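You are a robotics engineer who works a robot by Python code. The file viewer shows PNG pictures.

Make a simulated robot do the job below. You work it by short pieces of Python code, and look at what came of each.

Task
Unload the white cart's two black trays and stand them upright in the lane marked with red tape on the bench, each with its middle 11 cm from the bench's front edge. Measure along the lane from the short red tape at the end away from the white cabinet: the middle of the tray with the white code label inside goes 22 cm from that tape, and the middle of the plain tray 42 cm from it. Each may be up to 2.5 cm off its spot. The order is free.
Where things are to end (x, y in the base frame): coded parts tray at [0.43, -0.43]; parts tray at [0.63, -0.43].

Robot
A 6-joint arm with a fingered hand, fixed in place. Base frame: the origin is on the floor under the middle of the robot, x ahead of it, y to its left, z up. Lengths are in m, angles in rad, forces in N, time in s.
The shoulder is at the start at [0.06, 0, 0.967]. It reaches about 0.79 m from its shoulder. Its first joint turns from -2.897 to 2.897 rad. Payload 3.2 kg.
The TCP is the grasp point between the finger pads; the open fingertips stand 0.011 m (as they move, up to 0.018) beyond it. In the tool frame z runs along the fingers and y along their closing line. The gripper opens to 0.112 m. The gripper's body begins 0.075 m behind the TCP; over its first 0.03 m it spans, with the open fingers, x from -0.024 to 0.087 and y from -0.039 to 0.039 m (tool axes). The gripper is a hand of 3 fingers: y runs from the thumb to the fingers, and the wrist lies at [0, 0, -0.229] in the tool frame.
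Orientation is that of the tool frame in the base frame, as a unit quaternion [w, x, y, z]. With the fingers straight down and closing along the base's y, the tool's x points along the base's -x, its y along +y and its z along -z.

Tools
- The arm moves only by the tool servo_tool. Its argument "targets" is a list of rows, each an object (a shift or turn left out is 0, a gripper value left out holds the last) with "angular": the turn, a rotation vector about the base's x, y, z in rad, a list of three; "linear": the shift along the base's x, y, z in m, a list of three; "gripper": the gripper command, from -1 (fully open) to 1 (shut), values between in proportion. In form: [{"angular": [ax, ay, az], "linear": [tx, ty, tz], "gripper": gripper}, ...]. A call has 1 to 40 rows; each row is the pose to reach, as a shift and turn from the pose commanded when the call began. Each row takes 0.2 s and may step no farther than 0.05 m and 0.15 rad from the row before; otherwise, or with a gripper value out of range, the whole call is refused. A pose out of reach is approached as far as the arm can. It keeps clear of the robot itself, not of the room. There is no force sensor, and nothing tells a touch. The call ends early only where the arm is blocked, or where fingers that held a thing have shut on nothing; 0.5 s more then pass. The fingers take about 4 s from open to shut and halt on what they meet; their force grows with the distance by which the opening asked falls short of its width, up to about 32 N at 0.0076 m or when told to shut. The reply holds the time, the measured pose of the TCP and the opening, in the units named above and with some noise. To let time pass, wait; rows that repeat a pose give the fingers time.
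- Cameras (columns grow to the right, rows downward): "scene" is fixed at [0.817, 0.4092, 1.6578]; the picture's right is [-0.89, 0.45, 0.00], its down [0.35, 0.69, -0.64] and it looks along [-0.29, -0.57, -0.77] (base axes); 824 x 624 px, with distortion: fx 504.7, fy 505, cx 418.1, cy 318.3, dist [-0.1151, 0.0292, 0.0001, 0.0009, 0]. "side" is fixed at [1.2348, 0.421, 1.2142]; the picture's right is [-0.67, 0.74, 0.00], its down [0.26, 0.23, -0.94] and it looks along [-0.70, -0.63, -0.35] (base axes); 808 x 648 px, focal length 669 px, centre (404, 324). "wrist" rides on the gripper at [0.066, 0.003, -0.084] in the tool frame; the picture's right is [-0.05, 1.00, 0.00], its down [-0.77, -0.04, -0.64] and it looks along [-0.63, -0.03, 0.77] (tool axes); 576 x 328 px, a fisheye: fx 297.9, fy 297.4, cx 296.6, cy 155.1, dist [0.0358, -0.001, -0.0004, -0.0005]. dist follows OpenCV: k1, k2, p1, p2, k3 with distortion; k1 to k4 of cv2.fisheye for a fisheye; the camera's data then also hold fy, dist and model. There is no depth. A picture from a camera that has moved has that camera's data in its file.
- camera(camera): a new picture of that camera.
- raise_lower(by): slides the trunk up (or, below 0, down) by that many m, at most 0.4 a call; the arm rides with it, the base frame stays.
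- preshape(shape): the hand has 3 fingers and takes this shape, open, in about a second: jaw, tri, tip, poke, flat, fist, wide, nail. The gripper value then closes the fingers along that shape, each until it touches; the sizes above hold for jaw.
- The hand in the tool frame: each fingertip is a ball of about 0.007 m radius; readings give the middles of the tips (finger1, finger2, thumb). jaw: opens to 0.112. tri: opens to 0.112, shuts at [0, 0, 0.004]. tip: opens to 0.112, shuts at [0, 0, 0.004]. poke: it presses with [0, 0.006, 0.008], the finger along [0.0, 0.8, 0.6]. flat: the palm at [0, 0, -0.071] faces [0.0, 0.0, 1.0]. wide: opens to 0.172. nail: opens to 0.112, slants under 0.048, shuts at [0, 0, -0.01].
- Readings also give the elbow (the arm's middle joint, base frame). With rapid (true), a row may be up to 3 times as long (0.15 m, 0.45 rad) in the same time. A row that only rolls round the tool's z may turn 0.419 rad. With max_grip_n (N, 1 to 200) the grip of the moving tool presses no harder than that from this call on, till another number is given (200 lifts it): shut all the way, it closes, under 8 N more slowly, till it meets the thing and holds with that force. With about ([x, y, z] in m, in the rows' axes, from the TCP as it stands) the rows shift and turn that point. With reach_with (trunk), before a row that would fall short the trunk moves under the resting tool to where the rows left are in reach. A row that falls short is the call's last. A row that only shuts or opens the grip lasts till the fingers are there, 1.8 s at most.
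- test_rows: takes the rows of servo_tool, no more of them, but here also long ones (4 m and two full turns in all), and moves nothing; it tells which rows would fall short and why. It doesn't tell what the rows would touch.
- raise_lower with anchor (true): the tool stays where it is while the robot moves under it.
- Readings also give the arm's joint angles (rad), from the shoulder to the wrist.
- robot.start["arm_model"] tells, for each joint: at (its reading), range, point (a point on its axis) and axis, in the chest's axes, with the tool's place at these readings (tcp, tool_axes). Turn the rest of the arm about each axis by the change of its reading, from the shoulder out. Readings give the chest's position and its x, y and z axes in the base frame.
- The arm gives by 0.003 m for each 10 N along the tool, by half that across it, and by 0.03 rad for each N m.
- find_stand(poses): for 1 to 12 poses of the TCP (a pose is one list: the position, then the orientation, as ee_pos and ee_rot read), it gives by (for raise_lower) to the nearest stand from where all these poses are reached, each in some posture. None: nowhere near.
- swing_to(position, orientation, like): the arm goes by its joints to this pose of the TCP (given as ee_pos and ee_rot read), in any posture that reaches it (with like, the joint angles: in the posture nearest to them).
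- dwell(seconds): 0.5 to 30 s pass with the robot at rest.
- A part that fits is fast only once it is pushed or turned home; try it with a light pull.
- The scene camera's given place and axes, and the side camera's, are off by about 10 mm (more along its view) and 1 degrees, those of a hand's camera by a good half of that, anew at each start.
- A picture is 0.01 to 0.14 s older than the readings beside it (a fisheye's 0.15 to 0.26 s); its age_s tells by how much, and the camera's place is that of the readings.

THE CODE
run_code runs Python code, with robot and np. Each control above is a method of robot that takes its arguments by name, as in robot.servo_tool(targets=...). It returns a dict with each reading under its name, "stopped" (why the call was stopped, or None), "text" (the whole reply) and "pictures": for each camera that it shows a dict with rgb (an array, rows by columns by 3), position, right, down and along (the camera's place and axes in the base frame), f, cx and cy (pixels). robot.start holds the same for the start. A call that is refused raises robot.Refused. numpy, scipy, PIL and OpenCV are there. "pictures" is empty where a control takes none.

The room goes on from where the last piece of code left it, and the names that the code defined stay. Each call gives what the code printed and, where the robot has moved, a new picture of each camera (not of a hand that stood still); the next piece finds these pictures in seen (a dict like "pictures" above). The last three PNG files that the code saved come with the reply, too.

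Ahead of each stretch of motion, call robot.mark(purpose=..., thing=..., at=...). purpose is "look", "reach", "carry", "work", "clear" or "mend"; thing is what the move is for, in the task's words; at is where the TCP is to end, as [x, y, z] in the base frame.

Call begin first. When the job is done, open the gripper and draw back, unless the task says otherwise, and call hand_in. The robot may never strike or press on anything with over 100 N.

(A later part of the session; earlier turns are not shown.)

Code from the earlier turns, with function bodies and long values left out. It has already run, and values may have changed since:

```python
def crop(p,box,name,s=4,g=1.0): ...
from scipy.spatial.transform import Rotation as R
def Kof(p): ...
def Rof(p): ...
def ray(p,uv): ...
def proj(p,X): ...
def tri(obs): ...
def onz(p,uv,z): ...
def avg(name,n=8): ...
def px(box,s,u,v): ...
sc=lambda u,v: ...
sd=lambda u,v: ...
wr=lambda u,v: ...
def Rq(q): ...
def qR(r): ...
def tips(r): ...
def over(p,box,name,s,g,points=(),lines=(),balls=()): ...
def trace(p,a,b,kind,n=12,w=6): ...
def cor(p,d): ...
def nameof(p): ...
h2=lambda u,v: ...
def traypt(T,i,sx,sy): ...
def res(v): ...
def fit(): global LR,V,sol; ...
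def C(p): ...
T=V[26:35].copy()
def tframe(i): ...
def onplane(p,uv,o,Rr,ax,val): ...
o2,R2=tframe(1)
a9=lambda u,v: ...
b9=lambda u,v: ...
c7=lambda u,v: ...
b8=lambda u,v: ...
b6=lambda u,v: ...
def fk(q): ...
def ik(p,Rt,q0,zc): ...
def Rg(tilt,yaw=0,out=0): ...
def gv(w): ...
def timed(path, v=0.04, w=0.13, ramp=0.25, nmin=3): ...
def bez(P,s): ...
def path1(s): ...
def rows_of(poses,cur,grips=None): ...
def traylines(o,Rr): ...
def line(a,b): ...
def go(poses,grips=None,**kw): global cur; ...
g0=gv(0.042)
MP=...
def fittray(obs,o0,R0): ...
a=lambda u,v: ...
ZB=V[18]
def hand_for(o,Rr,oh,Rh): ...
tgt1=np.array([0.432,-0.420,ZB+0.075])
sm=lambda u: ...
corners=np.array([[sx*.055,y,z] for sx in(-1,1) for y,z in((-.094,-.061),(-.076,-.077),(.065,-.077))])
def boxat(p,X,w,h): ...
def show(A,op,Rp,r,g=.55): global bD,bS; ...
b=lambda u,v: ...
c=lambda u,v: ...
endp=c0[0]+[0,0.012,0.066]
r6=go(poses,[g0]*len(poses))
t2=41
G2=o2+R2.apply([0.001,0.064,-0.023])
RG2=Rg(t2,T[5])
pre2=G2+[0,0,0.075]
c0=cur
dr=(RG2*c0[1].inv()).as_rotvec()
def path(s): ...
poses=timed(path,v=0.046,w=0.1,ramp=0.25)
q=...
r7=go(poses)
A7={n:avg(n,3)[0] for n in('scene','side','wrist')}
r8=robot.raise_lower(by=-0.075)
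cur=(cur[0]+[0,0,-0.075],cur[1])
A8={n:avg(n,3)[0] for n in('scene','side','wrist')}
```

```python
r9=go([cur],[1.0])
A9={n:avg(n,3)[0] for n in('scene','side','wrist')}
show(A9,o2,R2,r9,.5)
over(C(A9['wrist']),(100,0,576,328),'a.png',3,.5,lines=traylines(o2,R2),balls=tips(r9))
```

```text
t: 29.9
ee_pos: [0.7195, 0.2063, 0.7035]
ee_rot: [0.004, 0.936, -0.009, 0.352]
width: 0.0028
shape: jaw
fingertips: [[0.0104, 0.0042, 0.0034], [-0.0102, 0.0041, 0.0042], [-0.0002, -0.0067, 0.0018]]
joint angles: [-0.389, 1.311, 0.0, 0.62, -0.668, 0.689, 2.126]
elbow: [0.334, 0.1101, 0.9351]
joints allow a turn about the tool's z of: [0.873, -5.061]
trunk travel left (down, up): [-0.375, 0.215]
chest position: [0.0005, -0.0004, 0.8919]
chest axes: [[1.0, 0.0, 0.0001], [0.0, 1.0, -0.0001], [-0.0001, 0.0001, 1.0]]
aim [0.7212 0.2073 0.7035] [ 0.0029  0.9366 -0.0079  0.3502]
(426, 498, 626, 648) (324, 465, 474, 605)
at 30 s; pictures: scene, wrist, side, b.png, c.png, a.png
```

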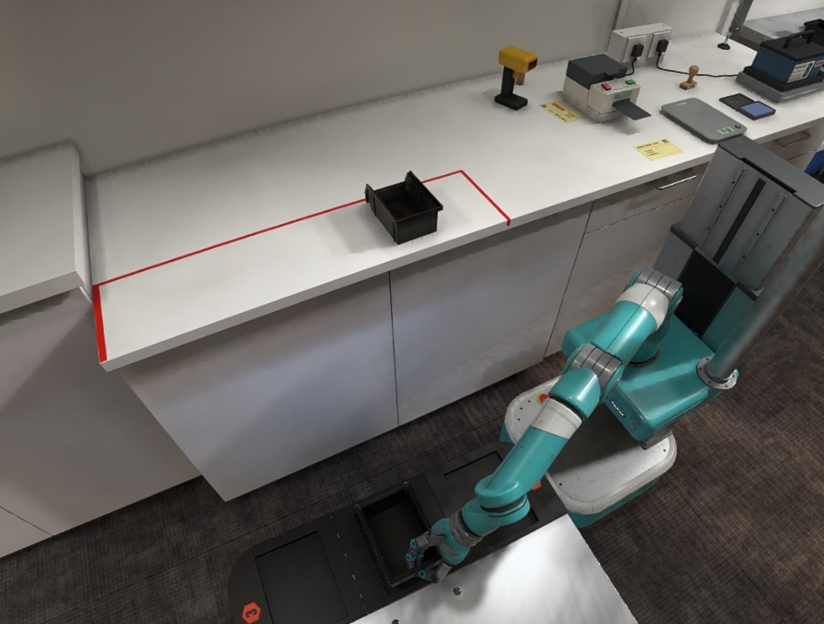

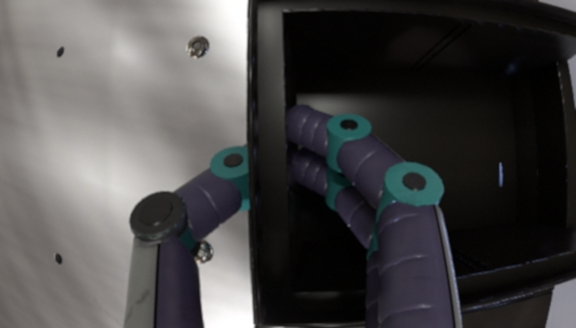

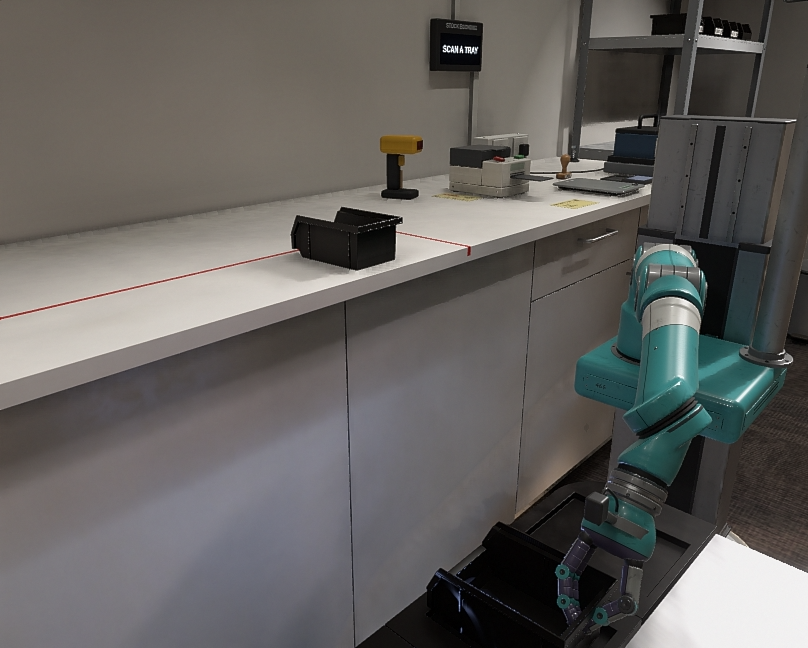

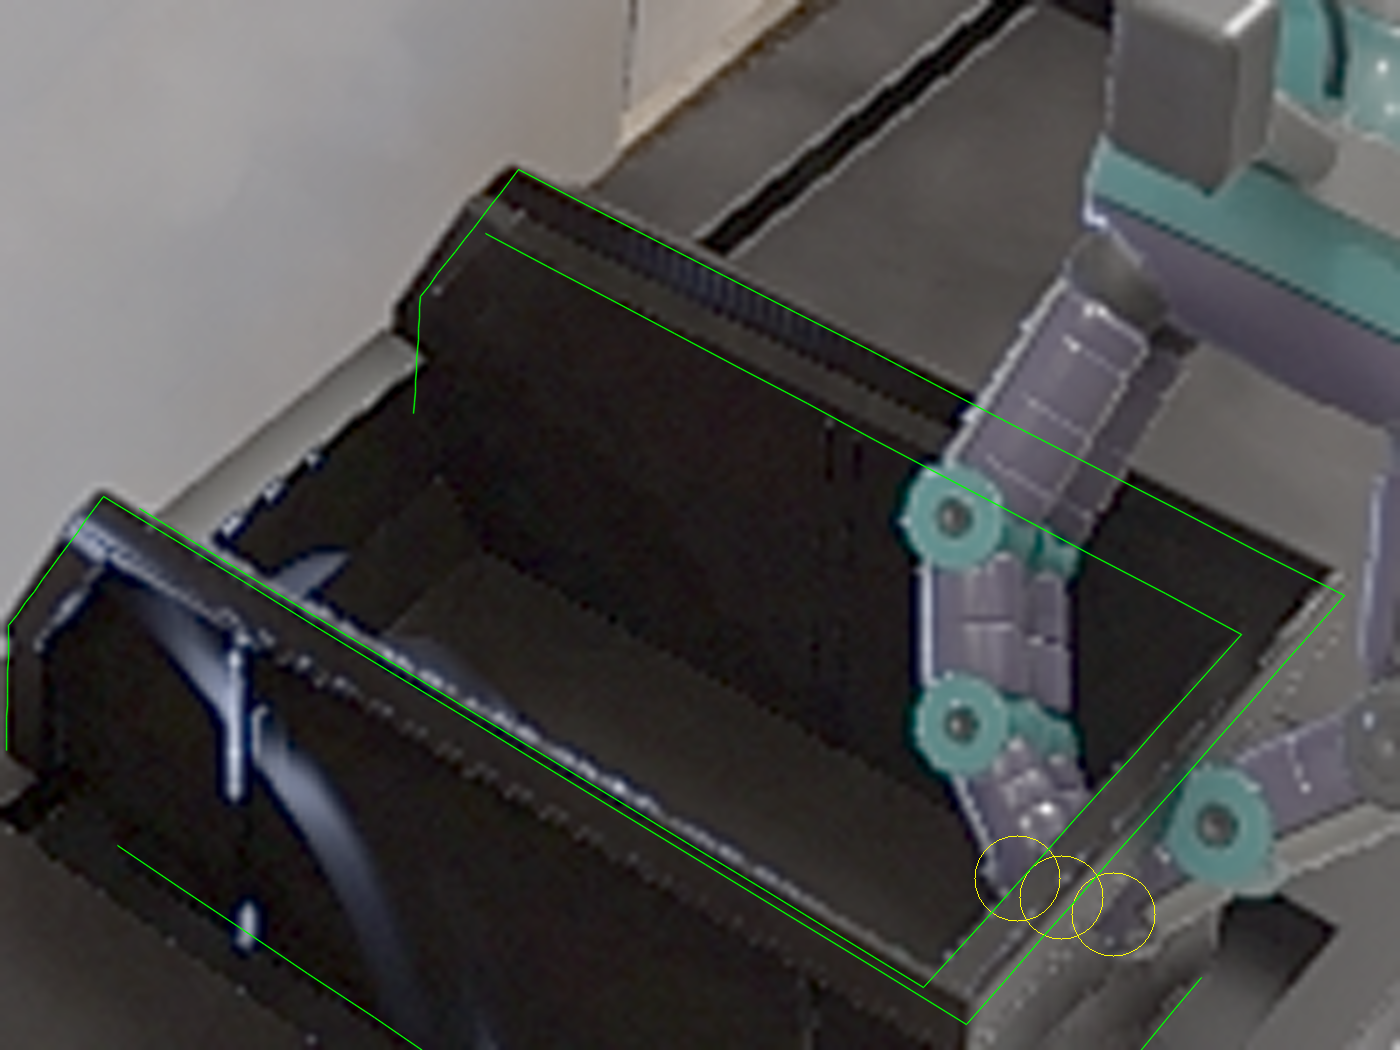

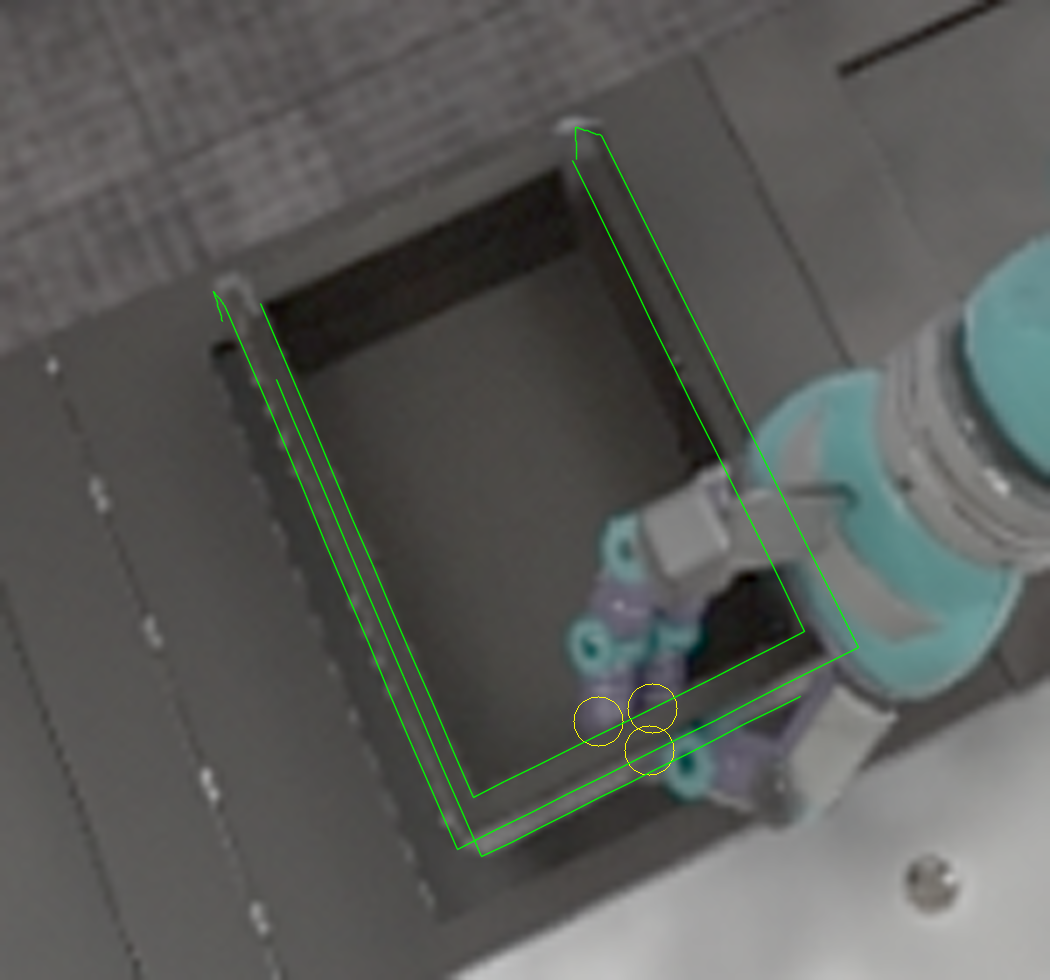

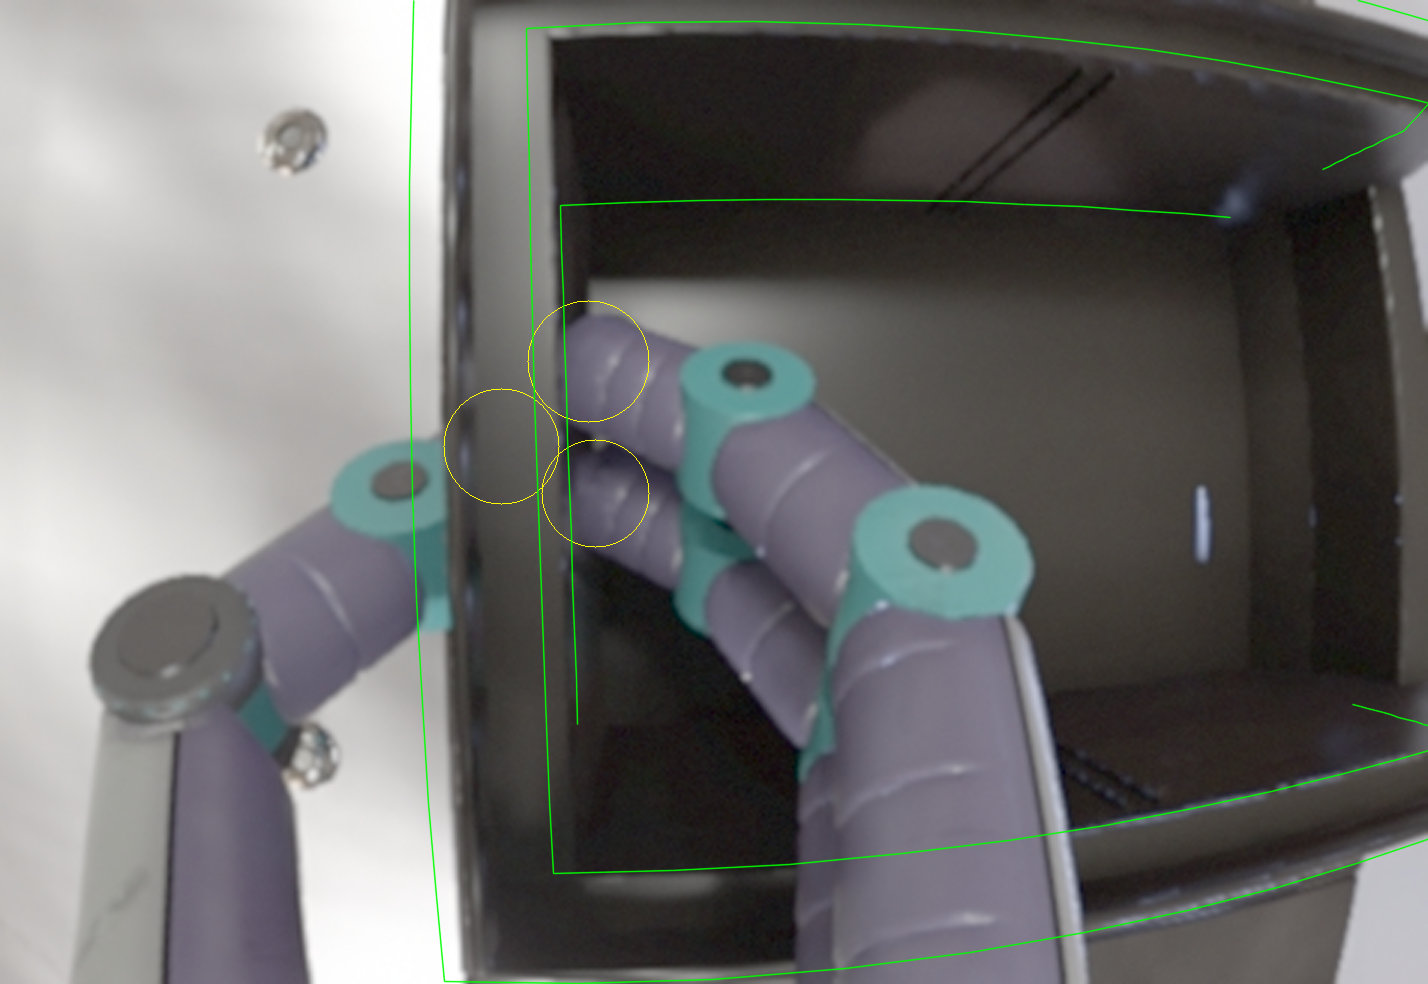

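```python
robot.mark(purpose='carry',thing='plain parts tray',at=[0.633,-0.355,0.968])
r10=robot.raise_lower(by=0.14);print(r10['text']);cur=(cur[0]+[0,0,0.14],cur[1])
A10={n:avg(n,3)[0] for n in('scene','side','wrist')}
Rp=R.from_rotvec([np.radians(22),0,np.radians(8)])*R2;op=cur[0]-Rp.apply([0.001,0.065,-0.025])
show(A10,op,Rp,r10,.5)
over(C(A10['wrist']),(100,0,576,328),'a.png',3,.5,balls=tips(r10))
```

```text
t: 32.2
ee_pos: [0.7207, 0.2066, 0.8415]
ee_rot: [0.002, 0.936, -0.01, 0.351]
width: 0.0026
shape: jaw
fingertips: [[0.0105, 0.0052, 0.0036], [-0.0103, 0.0034, 0.0032], [-0.0001, -0.0052, 0.001]]
joint angles: [-0.387, 1.312, 0.0, 0.62, -0.656, 0.682, 2.121]
elbow: [0.3335, 0.1114, 1.0764]
trunk travel left (down, up): [-0.515, 0.075]
chest position: [-0.0006, -0.0007, 1.0316]
chest axes: [[1.0, 0.0, -0.0001], [0.0, 1.0, -0.0001], [0.0001, 0.0001, 1.0]]
(424, 425, 624, 575) (316, 444, 466, 584)
at 32 s; pictures: scene, wrist, side, b.png, c.png, a.png
```

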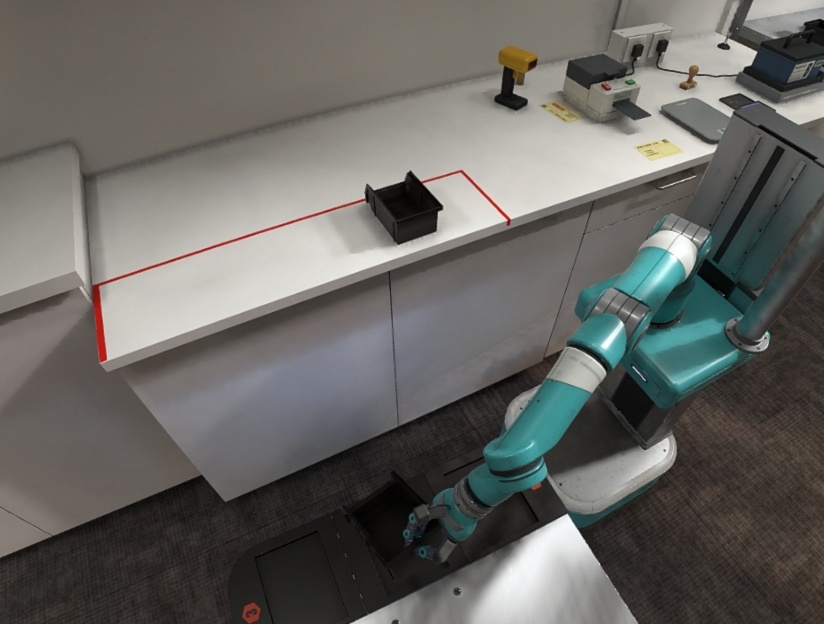

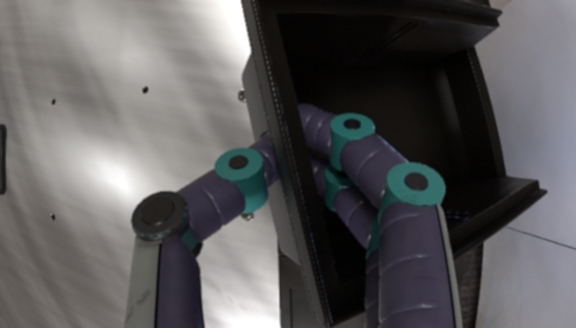

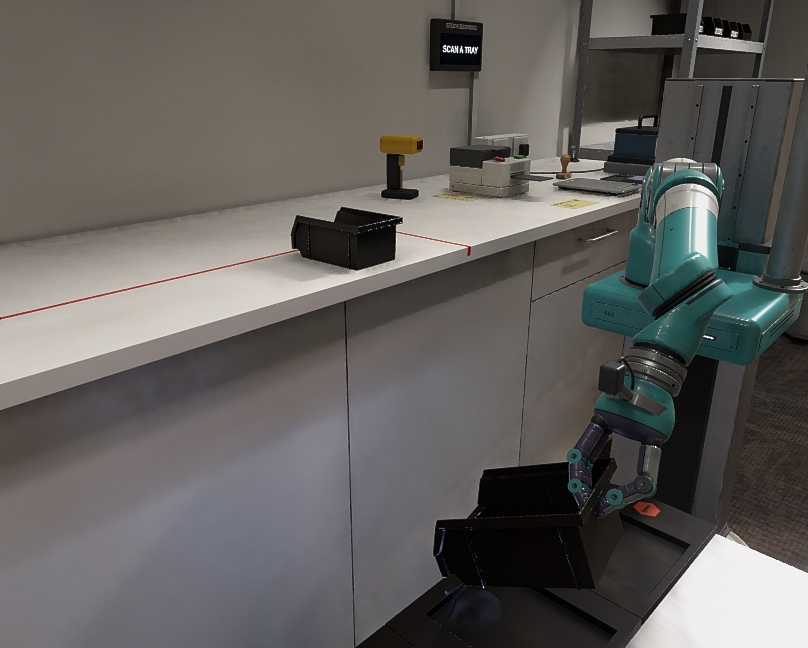

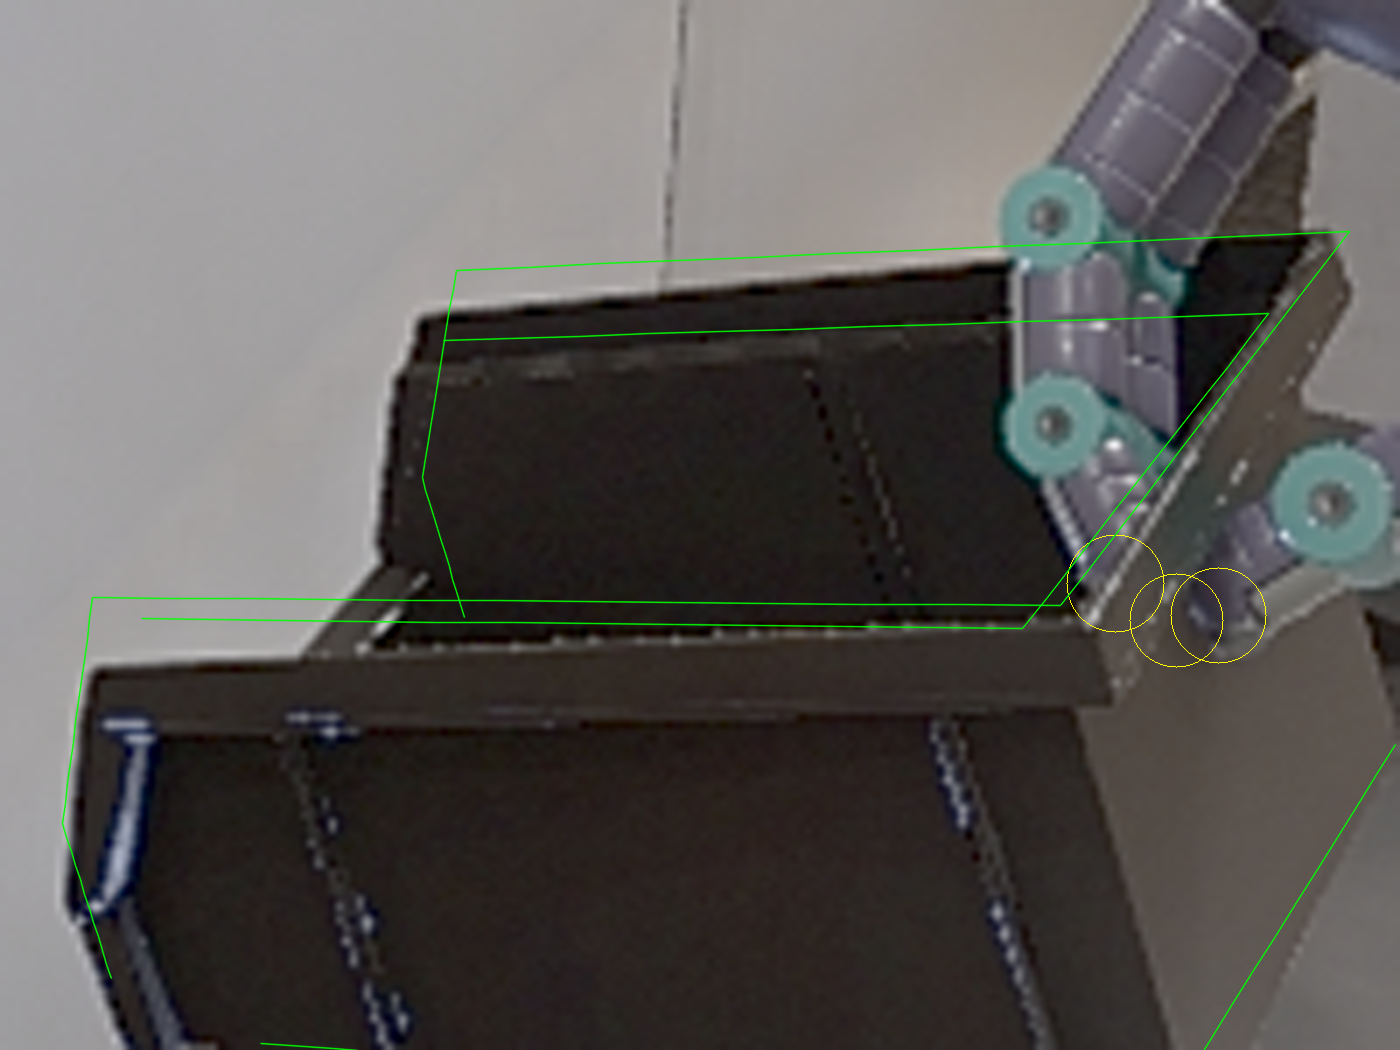

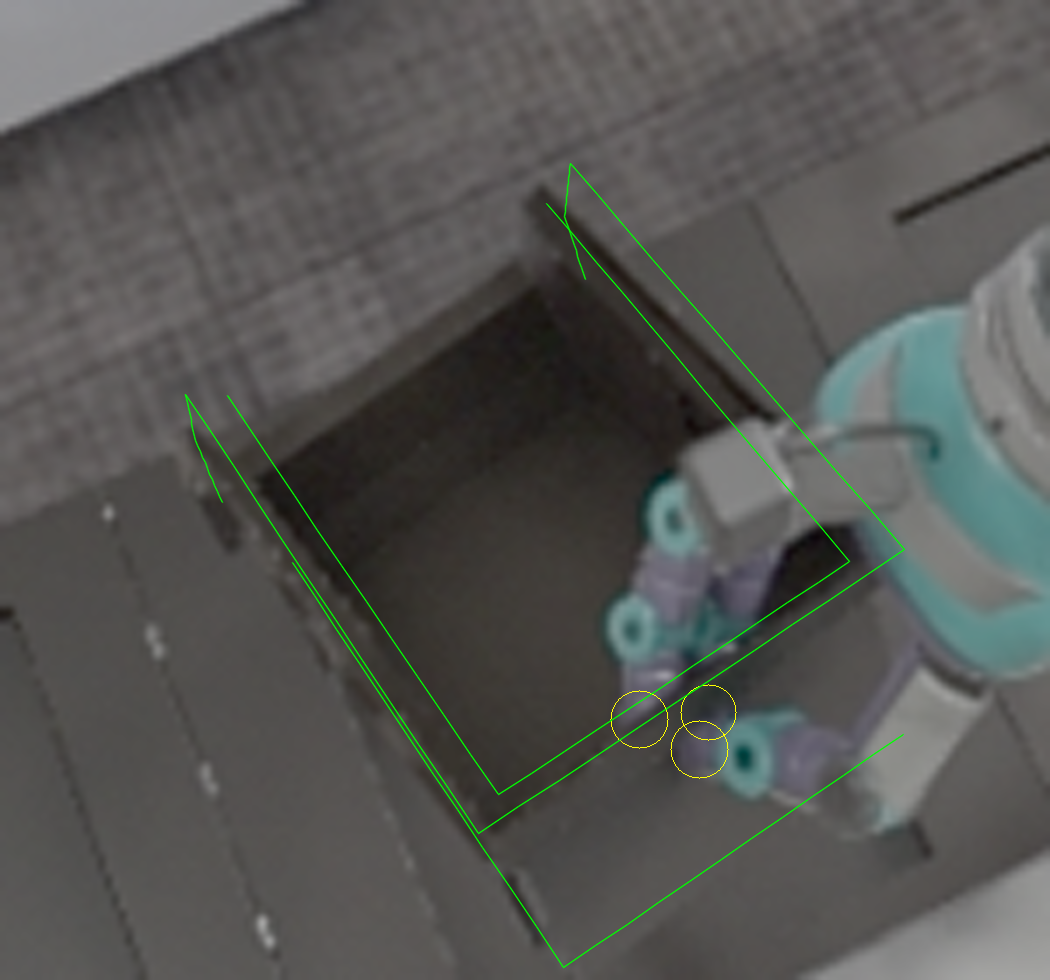

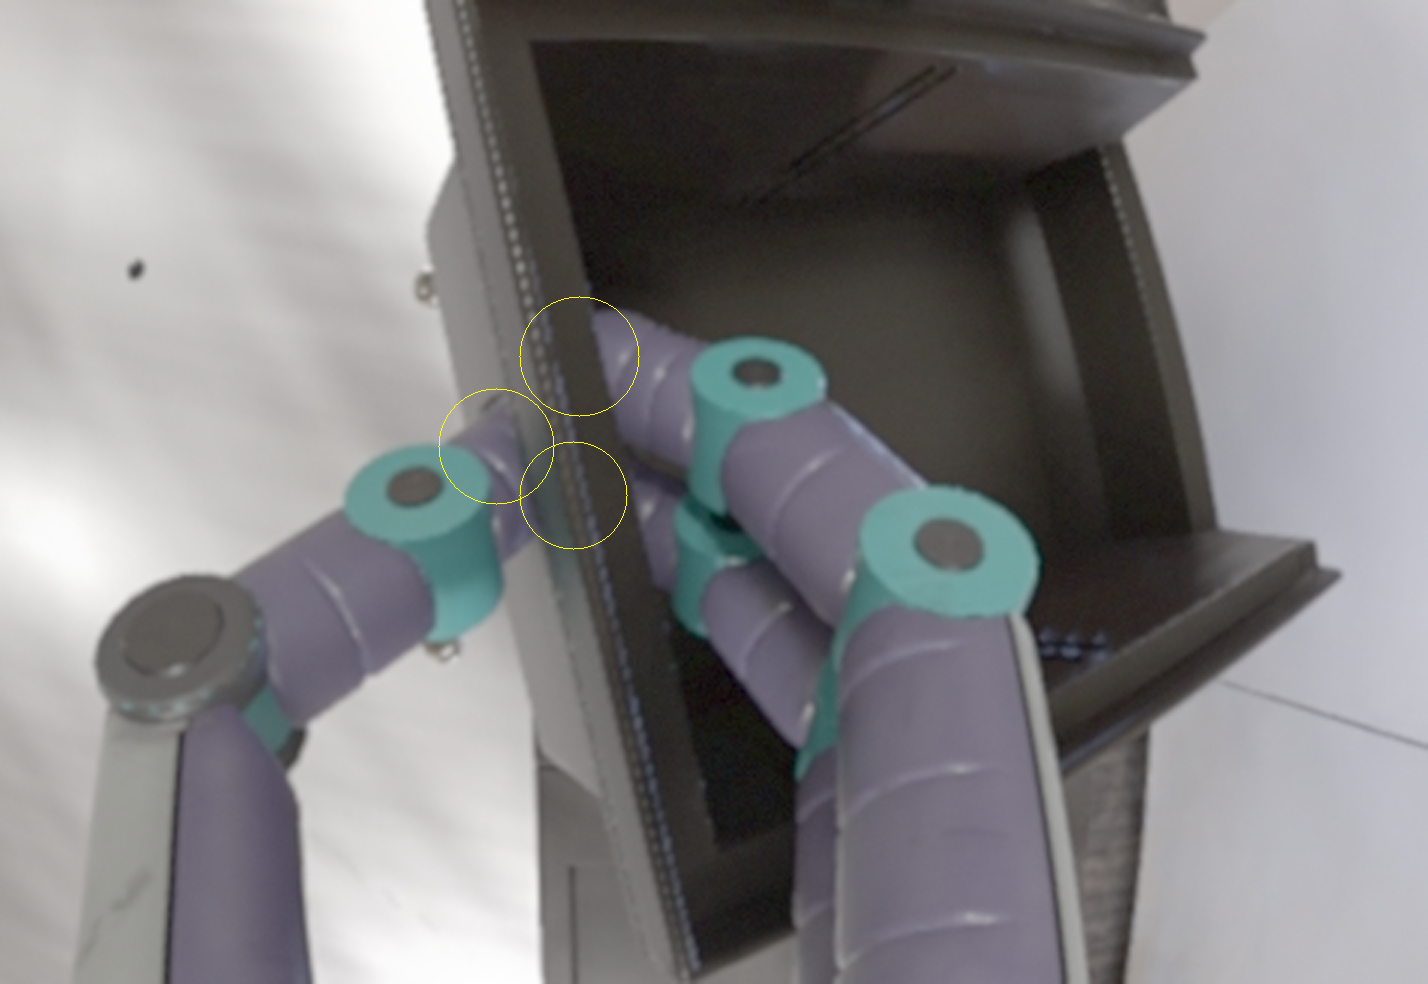

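```python
d_=C(A10['side']);s_=C(A10['scene']);w_=C(A10['wrist'])
obs=[(d_,'rl',b(1325,232),.7),(d_,'rh',b(1090,620),.7),(d_,'fl',b(417,314),.7),(d_,'fh',b(90,668),.7),(d_,'nose',b(66,905),1),(d_,'bh',np.array([595.5,588]),1.5),
(s_,'fl',c(540,183),1),(s_,'rh',c(482,836),1.5),
(w_,'rl',a(692,980),6),(w_,'fl',a(1340,574),4),(w_,'fh',a(1205,36),4)]
ot,Rt=fittray(obs,op,Rp);print(ot,Rt.as_euler('ZXY',degrees=True))
oh=cur[1].inv().apply(ot-cur[0]);Rh=cur[1].inv()*Rt
print('TCP in tray',Rt.inv().apply(cur[0]-ot));print(Rh.inv().as_matrix().T)
tgt2=tgt1+[0.2,0,0]
end=hand_for(tgt2+[0,0.004,0.042],R.identity(),oh,Rh)
c0=cur;dr=(end[1]*c0[1].inv()).as_rotvec()
def path(s): return bez([c0[0],c0[0]+[-.03,-.06,.17],[.645,-.12,1.09],end[0]],s),R.from_rotvec(dr*sm(s/0.75))*c0[1]
poses=timed(path,v=0.04,w=0.08,ramp=0.3);print(len(poses))
q=np.array(r10['joint angles'])
for p,rr in poses:
    q,e=ik(p,rr,q,1.032);cs=p+rr.apply(oh)+(rr*Rh).apply(corners)
    print(p,q.round(2),round(e,4),'xmin %.3f ymin %.3f zmin %.3f'%(cs[:,0].min(),cs[:,1].min(),cs[:,2].min()))
fin=hand_for(tgt2,R.identity(),oh,Rh);print(ik(*fin,q,1.032))
print('hand underside',fin[0]+fin[1].apply([[-.044,0,-.086],[-.044,0,-.116],[-.024,.039,-.075],[-.024,-.039,-.075],[-.045,0,-.2],[-.013,-.06,-.037]]))
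print(robot.test_rows(targets=rows_of(poses+[fin],cur))['text'])
```

```text
res [-0.8  0.  -0.5  0.6  0.   0.6  0.4  0.1 -0.5 -0.9 -0.1 -1.6 -0.1 -0.5  1.2  0.7 -2.1  1.4 -0.7  0.4 -1.  -1.1]
[0.7314 0.1386 0.8383] [11.2728 23.2938 -1.3088]
TCP in tray [ 0.0029  0.0658 -0.0227]
[[ 0.7526  0.1125  0.6488]
 [-0.203  -0.8976  0.3912]
 [ 0.6264 -0.4261 -0.6527]]
23
[0.7207 0.2063 0.8462] [-0.39  1.32  0.    0.59 -0.65  0.71  2.09] 0.0 xmin 0.661 ymin 0.067 zmin 0.739
[0.7192 0.2032 0.8542] [-0.38  1.28 -0.    0.64 -0.65  0.7   2.1 ] 0.0 xmin 0.660 ymin 0.063 zmin 0.747
[0.7168 0.1973 0.8672] [-0.38  1.22  0.    0.71 -0.66  0.68  2.11] 0.0 xmin 0.657 ymin 0.057 zmin 0.761
[0.7132 0.1877 0.8847] [-0.37  1.16  0.    0.79 -0.67  0.68  2.11] 0.0 xmin 0.654 ymin 0.047 zmin 0.779
[0.7086 0.1733 0.9059] [-0.35  1.08  0.    0.87 -0.69  0.68  2.11] 0.0 xmin 0.649 ymin 0.031 zmin 0.803
[0.7028 0.1527 0.9295] [-0.33  1.   -0.    0.95 -0.72  0.69  2.11] 0.0 xmin 0.644 ymin 0.008 zmin 0.830
[0.696  0.1252 0.9542] [-0.31  0.91  0.    1.02 -0.77  0.72  2.1 ] 0.0 xmin 0.637 ymin -0.023 zmin 0.860
[0.6889 0.0929 0.9767] [-0.27  0.84  0.    1.09 -0.82  0.74  2.08] 0.0 xmin 0.630 ymin -0.058 zmin 0.889
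[0.682  0.0584 0.9955] [-0.23  0.77  0.    1.16 -0.87  0.76  2.07] 0.0 xmin 0.624 ymin -0.096 zmin 0.915
[0.6755 0.0221 1.0109] [-0.19  0.72  0.    1.21 -0.91  0.76  2.05] 0.0 xmin 0.617 ymin -0.134 zmin 0.937
[ 0.6693 -0.0155  1.023 ] [-0.13  0.67  0.    1.26 -0.95  0.75  2.04] 0.0 xmin 0.611 ymin -0.173 zmin 0.955
[ 0.6635 -0.054   1.0321] [-0.07  0.64  0.    1.3  -0.97  0.73  2.01] 0.0 xmin 0.605 ymin -0.213 zmin 0.970
[ 0.6581 -0.0931  1.0383] [ 0.    0.62  0.    1.32 -0.97  0.69  1.98] 0.0 xmin 0.600 ymin -0.252 zmin 0.980
[ 0.6531 -0.1326  1.0417] [ 0.08  0.61  0.    1.34 -0.94  0.64  1.93] 0.0 xmin 0.595 ymin -0.292 zmin 0.986
[ 0.6486 -0.1723  1.0424] [ 0.17  0.61  0.    1.34 -0.87  0.58  1.83] 0.0 xmin 0.591 ymin -0.332 zmin 0.988
[ 0.6446 -0.212   1.0404] [ 0.25  0.63 -0.    1.31 -0.76  0.52  1.7 ] 0.0 xmin 0.587 ymin -0.372 zmin 0.986
[ 0.6413 -0.2492  1.0361] [ 0.33  0.66 -0.    1.27 -0.63  0.49  1.55] 0.0 xmin 0.583 ymin -0.409 zmin 0.982
[ 0.6389 -0.2805  1.0306] [ 0.4   0.7  -0.    1.22 -0.51  0.47  1.41] 0.0 xmin 0.581 ymin -0.440 zmin 0.976
[ 0.6372 -0.3059  1.0248] [ 0.45  0.74 -0.    1.17 -0.41  0.46  1.29] 0.0 xmin 0.579 ymin -0.466 zmin 0.970
[ 0.6361 -0.3254  1.0195] [ 0.48  0.78 -0.    1.12 -0.34  0.46  1.19] 0.0 xmin 0.578 ymin -0.485 zmin 0.965
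[ 0.6354 -0.3392  1.0153] [ 0.51  0.81 -0.    1.08 -0.29  0.47  1.12] 0.0 xmin 0.578 ymin -0.499 zmin 0.961
[ 0.635  -0.3475  1.0126] [ 0.52  0.83 -0.    1.05 -0.26  0.48  1.08] 0.0 xmin 0.577 ymin -0.507 zmin 0.958
[ 0.6349 -0.3502  1.0117] [ 0.53  0.83 -0.    1.04 -0.25  0.48  1.07] 0.0 xmin 0.577 ymin -0.510 zmin 0.957
(array([ 0.5356,  0.8841, -0.    ,  1.1013, -0.2461,  0.3479,  1.1325]), np.float64(2.428995099713074e-08))
hand underside [[ 0.5479 -0.3225  0.9973]
 [ 0.5291 -0.3097  1.0169]
 [ 0.5619 -0.36    1.0183]
 [ 0.5777 -0.29    0.9878]
 [ 0.4757 -0.2741  1.071 ]
 [ 0.6141 -0.2861  0.9619]]
every row is in reach
fingertips at the last pose, as now bent (base frame): [[0.643, -0.361, 0.975], [0.628, -0.362, 0.962], [0.636, -0.352, 0.967]]
at 32 s; pictures: scene, wrist, side
```

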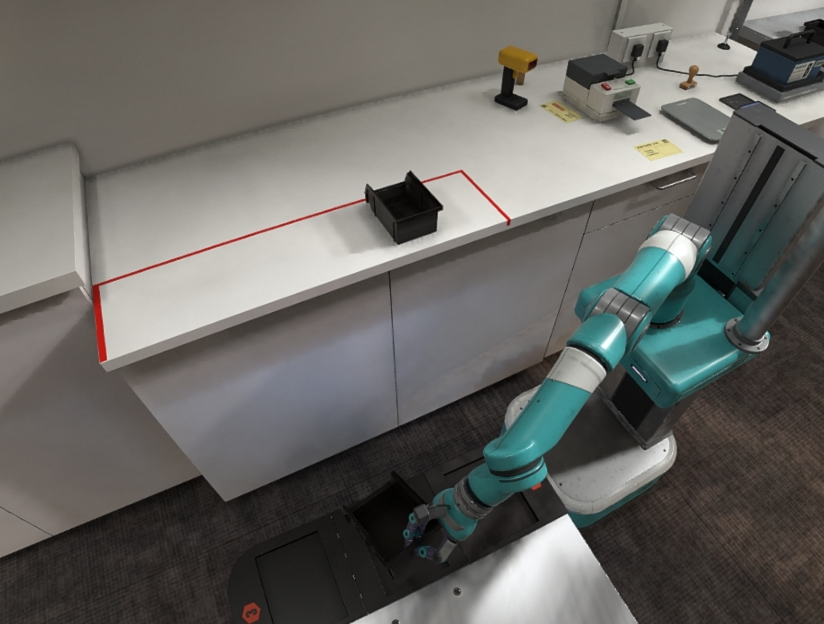

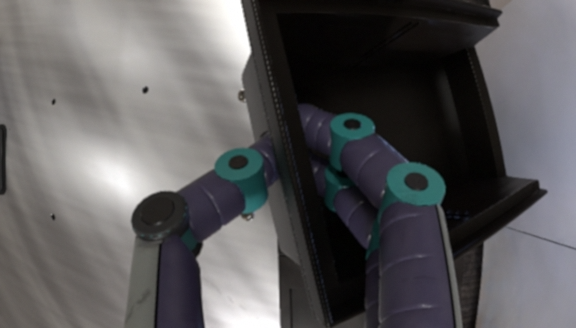

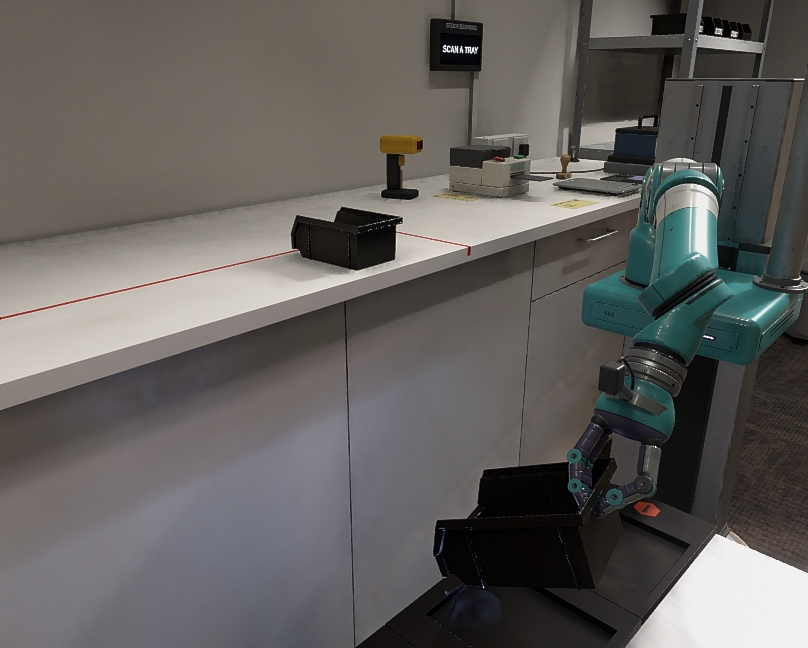

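```python
robot.mark(purpose='carry',thing='plain parts tray',at=fin[0].tolist())
r11=go(poses)
A11={n:avg(n,3)[0] for n in('scene','side')}
op,Rp=cur[0]+cur[1].apply(oh),cur[1]*Rh
show(A11,op,Rp,r11)
```

```text
t: 37.3
ee_pos: [0.6343, -0.3519, 1.0114]
ee_rot: [0.225, 0.909, -0.023, 0.351]
width: 0.0029
shape: jaw
fingertips: [[0.0098, 0.0051, 0.0025], [-0.0095, 0.0031, 0.0031], [0.0003, -0.0057, 0.0006]]
joint angles: [0.532, 0.829, 0.0, 1.052, -0.241, 0.469, 1.059]
elbow: [0.2674, -0.1227, 1.2068]
joints allow a turn about the tool's z of: [1.92, -4.014]
trunk travel left (down, up): [-0.515, 0.075]
chest position: [-0.0007, -0.001, 1.0316]
chest axes: [[1.0, 0.0, -0.0001], [0.0, 1.0, 0.0001], [0.0001, -0.0001, 1.0]]
aim [ 0.6349 -0.3502  1.0117] [ 0.2249  0.9087 -0.0249  0.3508]
(155, 146, 355, 296) (240, 143, 390, 283)
at 37 s; pictures: scene, wrist, side, b.png, c.png
```

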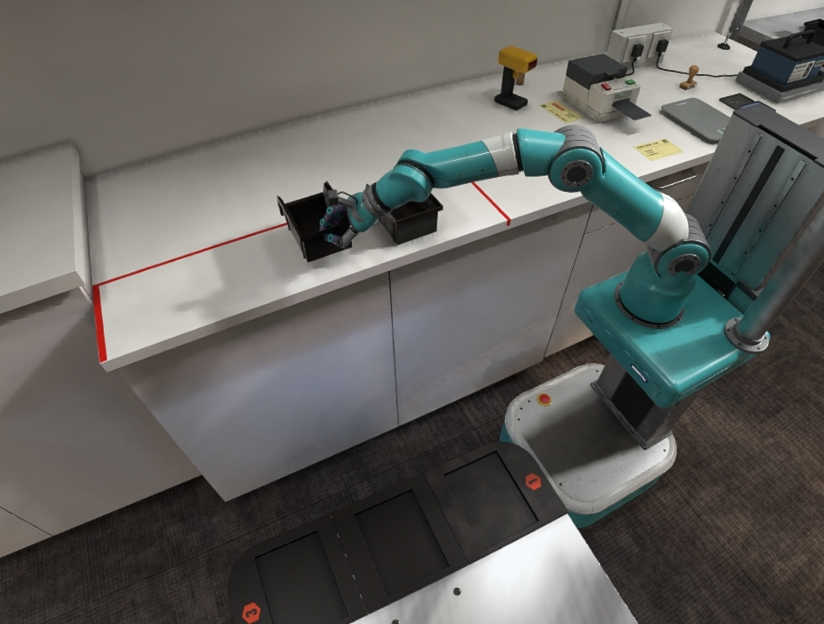

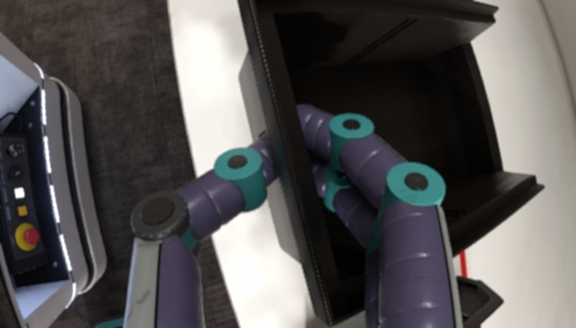

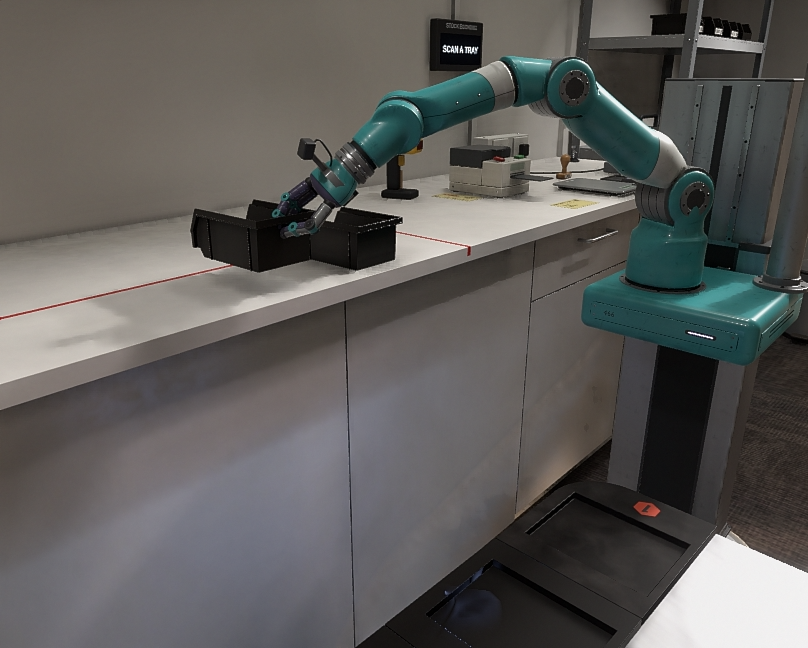

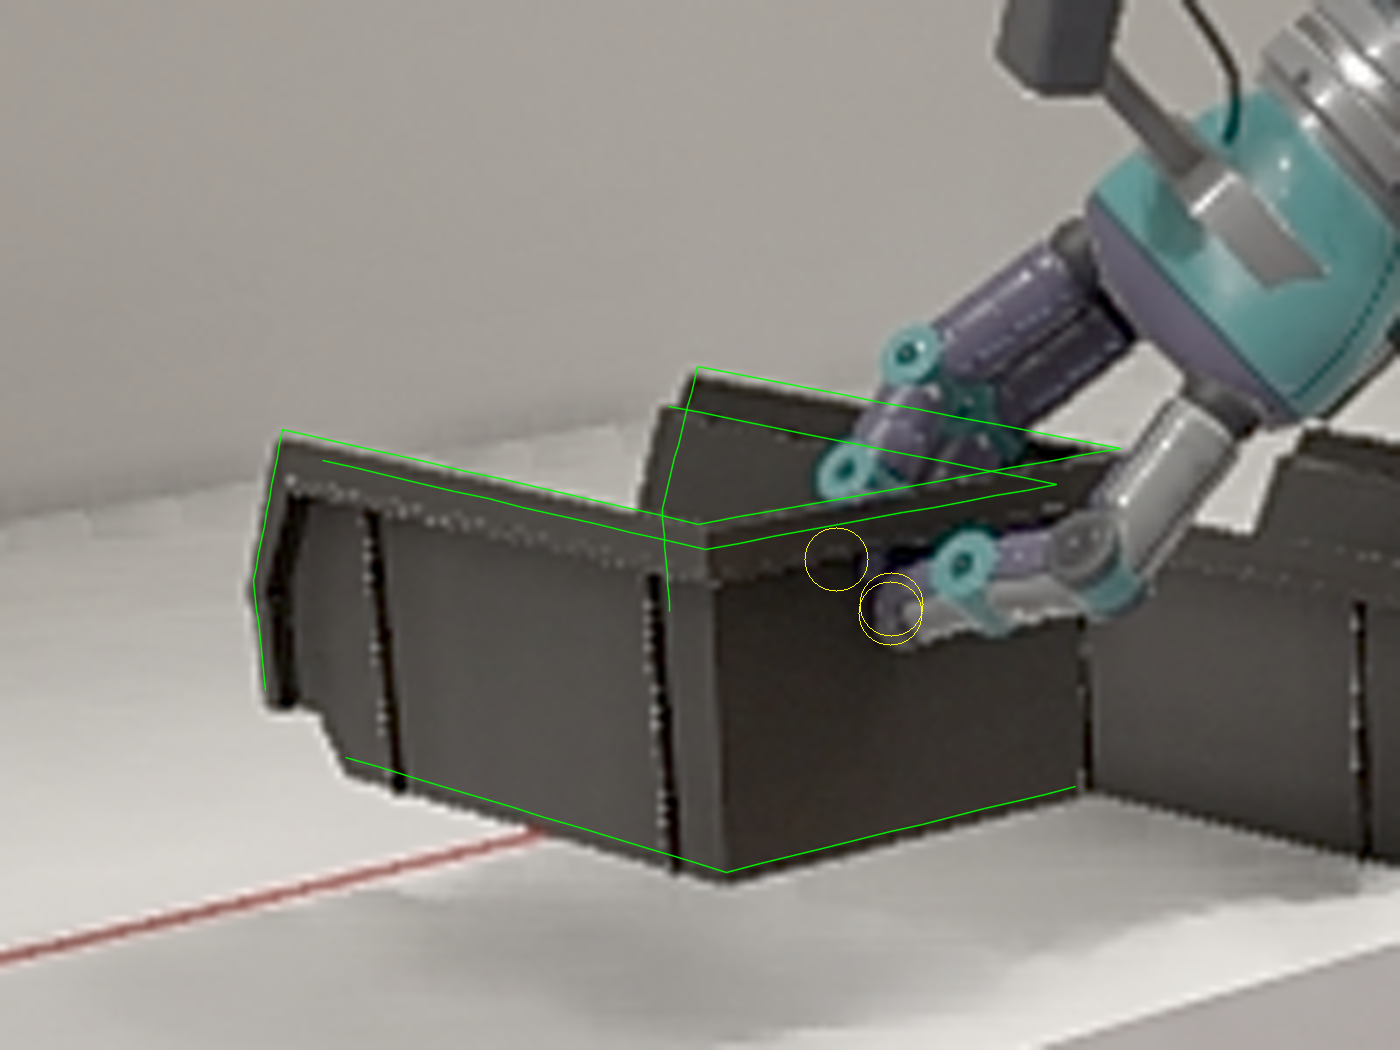

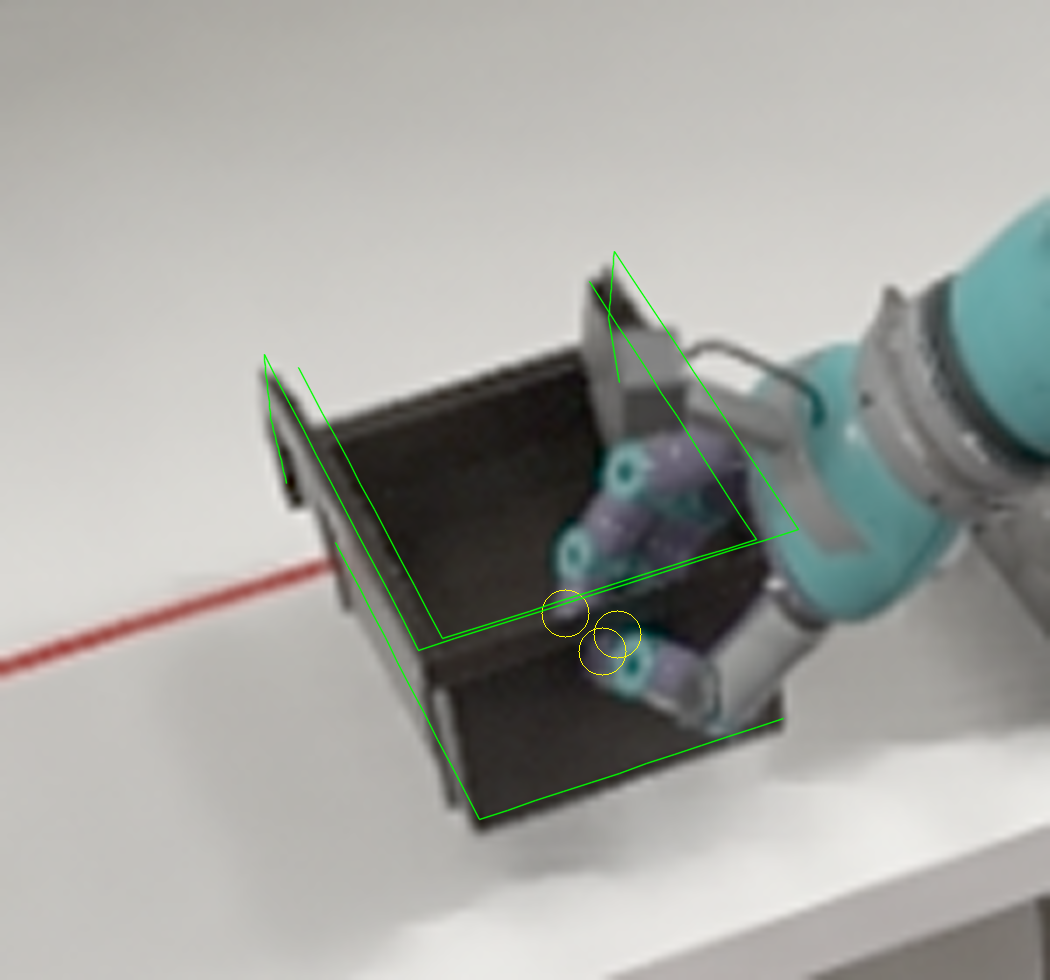

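```python
d_=C(A11['side']);s_=C(A11['scene'])
obs=[(d_,'fl',b(692,373),.7),(d_,'fh',b(279,438),.7),(d_,'rh',b(703,530),1),(d_,'nose',b(250,592),1),(d_,'noseb',b(265,707),1),(d_,'bh',b(728,885),.7),(d_,'bl',b(1083,793),1),(d_,'bfh',b(345,775),1),
(s_,'fl',c(607,267),1),(s_,'fh',c(261,368),1),(s_,'rh',c(420,657),1),(s_,'bh',c(479,831),1),(s_,'bl',c(785,728),1)]
o11,R11=fittray(obs,op,Rp);print(o11,R11.as_rotvec(degrees=True))
bt=o11+R11.apply([MP['bh'],MP['bl'],MP['bfh']]);print(bt)
dz=ZB-bt[:2,2].mean()-0.0013;assert -0.045<dz<-0.037
endp=cur[0]+[tgt2[0]-o11[0],tgt2[1]-o11[1],dz]
robot.mark(purpose='carry',thing='plain parts tray',at=endp.tolist())
r12=go(timed(line(cur,(endp,cur[1])),v=0.012,ramp=0.4))
A12={n:avg(n,2)[0] for n in('scene','side')}
show(A12,tgt2,R.identity(),r12)
```

```text
res [ 0.3  0.6  0.1  0.7 -0.1  0.4 -0.1  0.1  0.  -0.5  0.7 -0.7 -0.6  0.1 -0.1 -0.8  0.2 -0.7 -0.3 -0.1 -0.3  0.6 -0.   0.  -0.4 -0.1]
[ 0.6341 -0.4133  1.033 ] [0.308  0.1588 0.5314]
[[ 0.6803 -0.348   0.9582]
 [ 0.5863 -0.3489  0.9584]
 [ 0.6816 -0.4885  0.9574]]
t: 38.8
ee_pos: [0.632, -0.3577, 0.97]
ee_rot: [0.225, 0.908, -0.024, 0.351]
width: 0.0023
shape: jaw
fingertips: [[0.0098, 0.0051, 0.0025], [-0.0095, 0.0031, 0.0031], [0.0001, -0.0061, 0.0021]]
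joint angles: [0.546, 0.881, 0.0, 1.108, -0.215, 0.34, 1.094]
elbow: [0.2732, -0.1321, 1.1946]
joints allow a turn about the tool's z of: [1.92, -4.014]
trunk travel left (down, up): [-0.515, 0.075]
chest position: [-0.0009, -0.0007, 1.0317]
chest axes: [[1.0, 0.0, 0.0002], [0.0, 1.0, -0.0002], [-0.0002, 0.0002, 1.0]]
aim [ 0.6327 -0.3569  0.9694] [ 0.2249  0.9087 -0.0249  0.3508]
(155, 172, 355, 322) (242, 157, 392, 297)
at 39 s; pictures: scene, wrist, side, b.png, c.png
```

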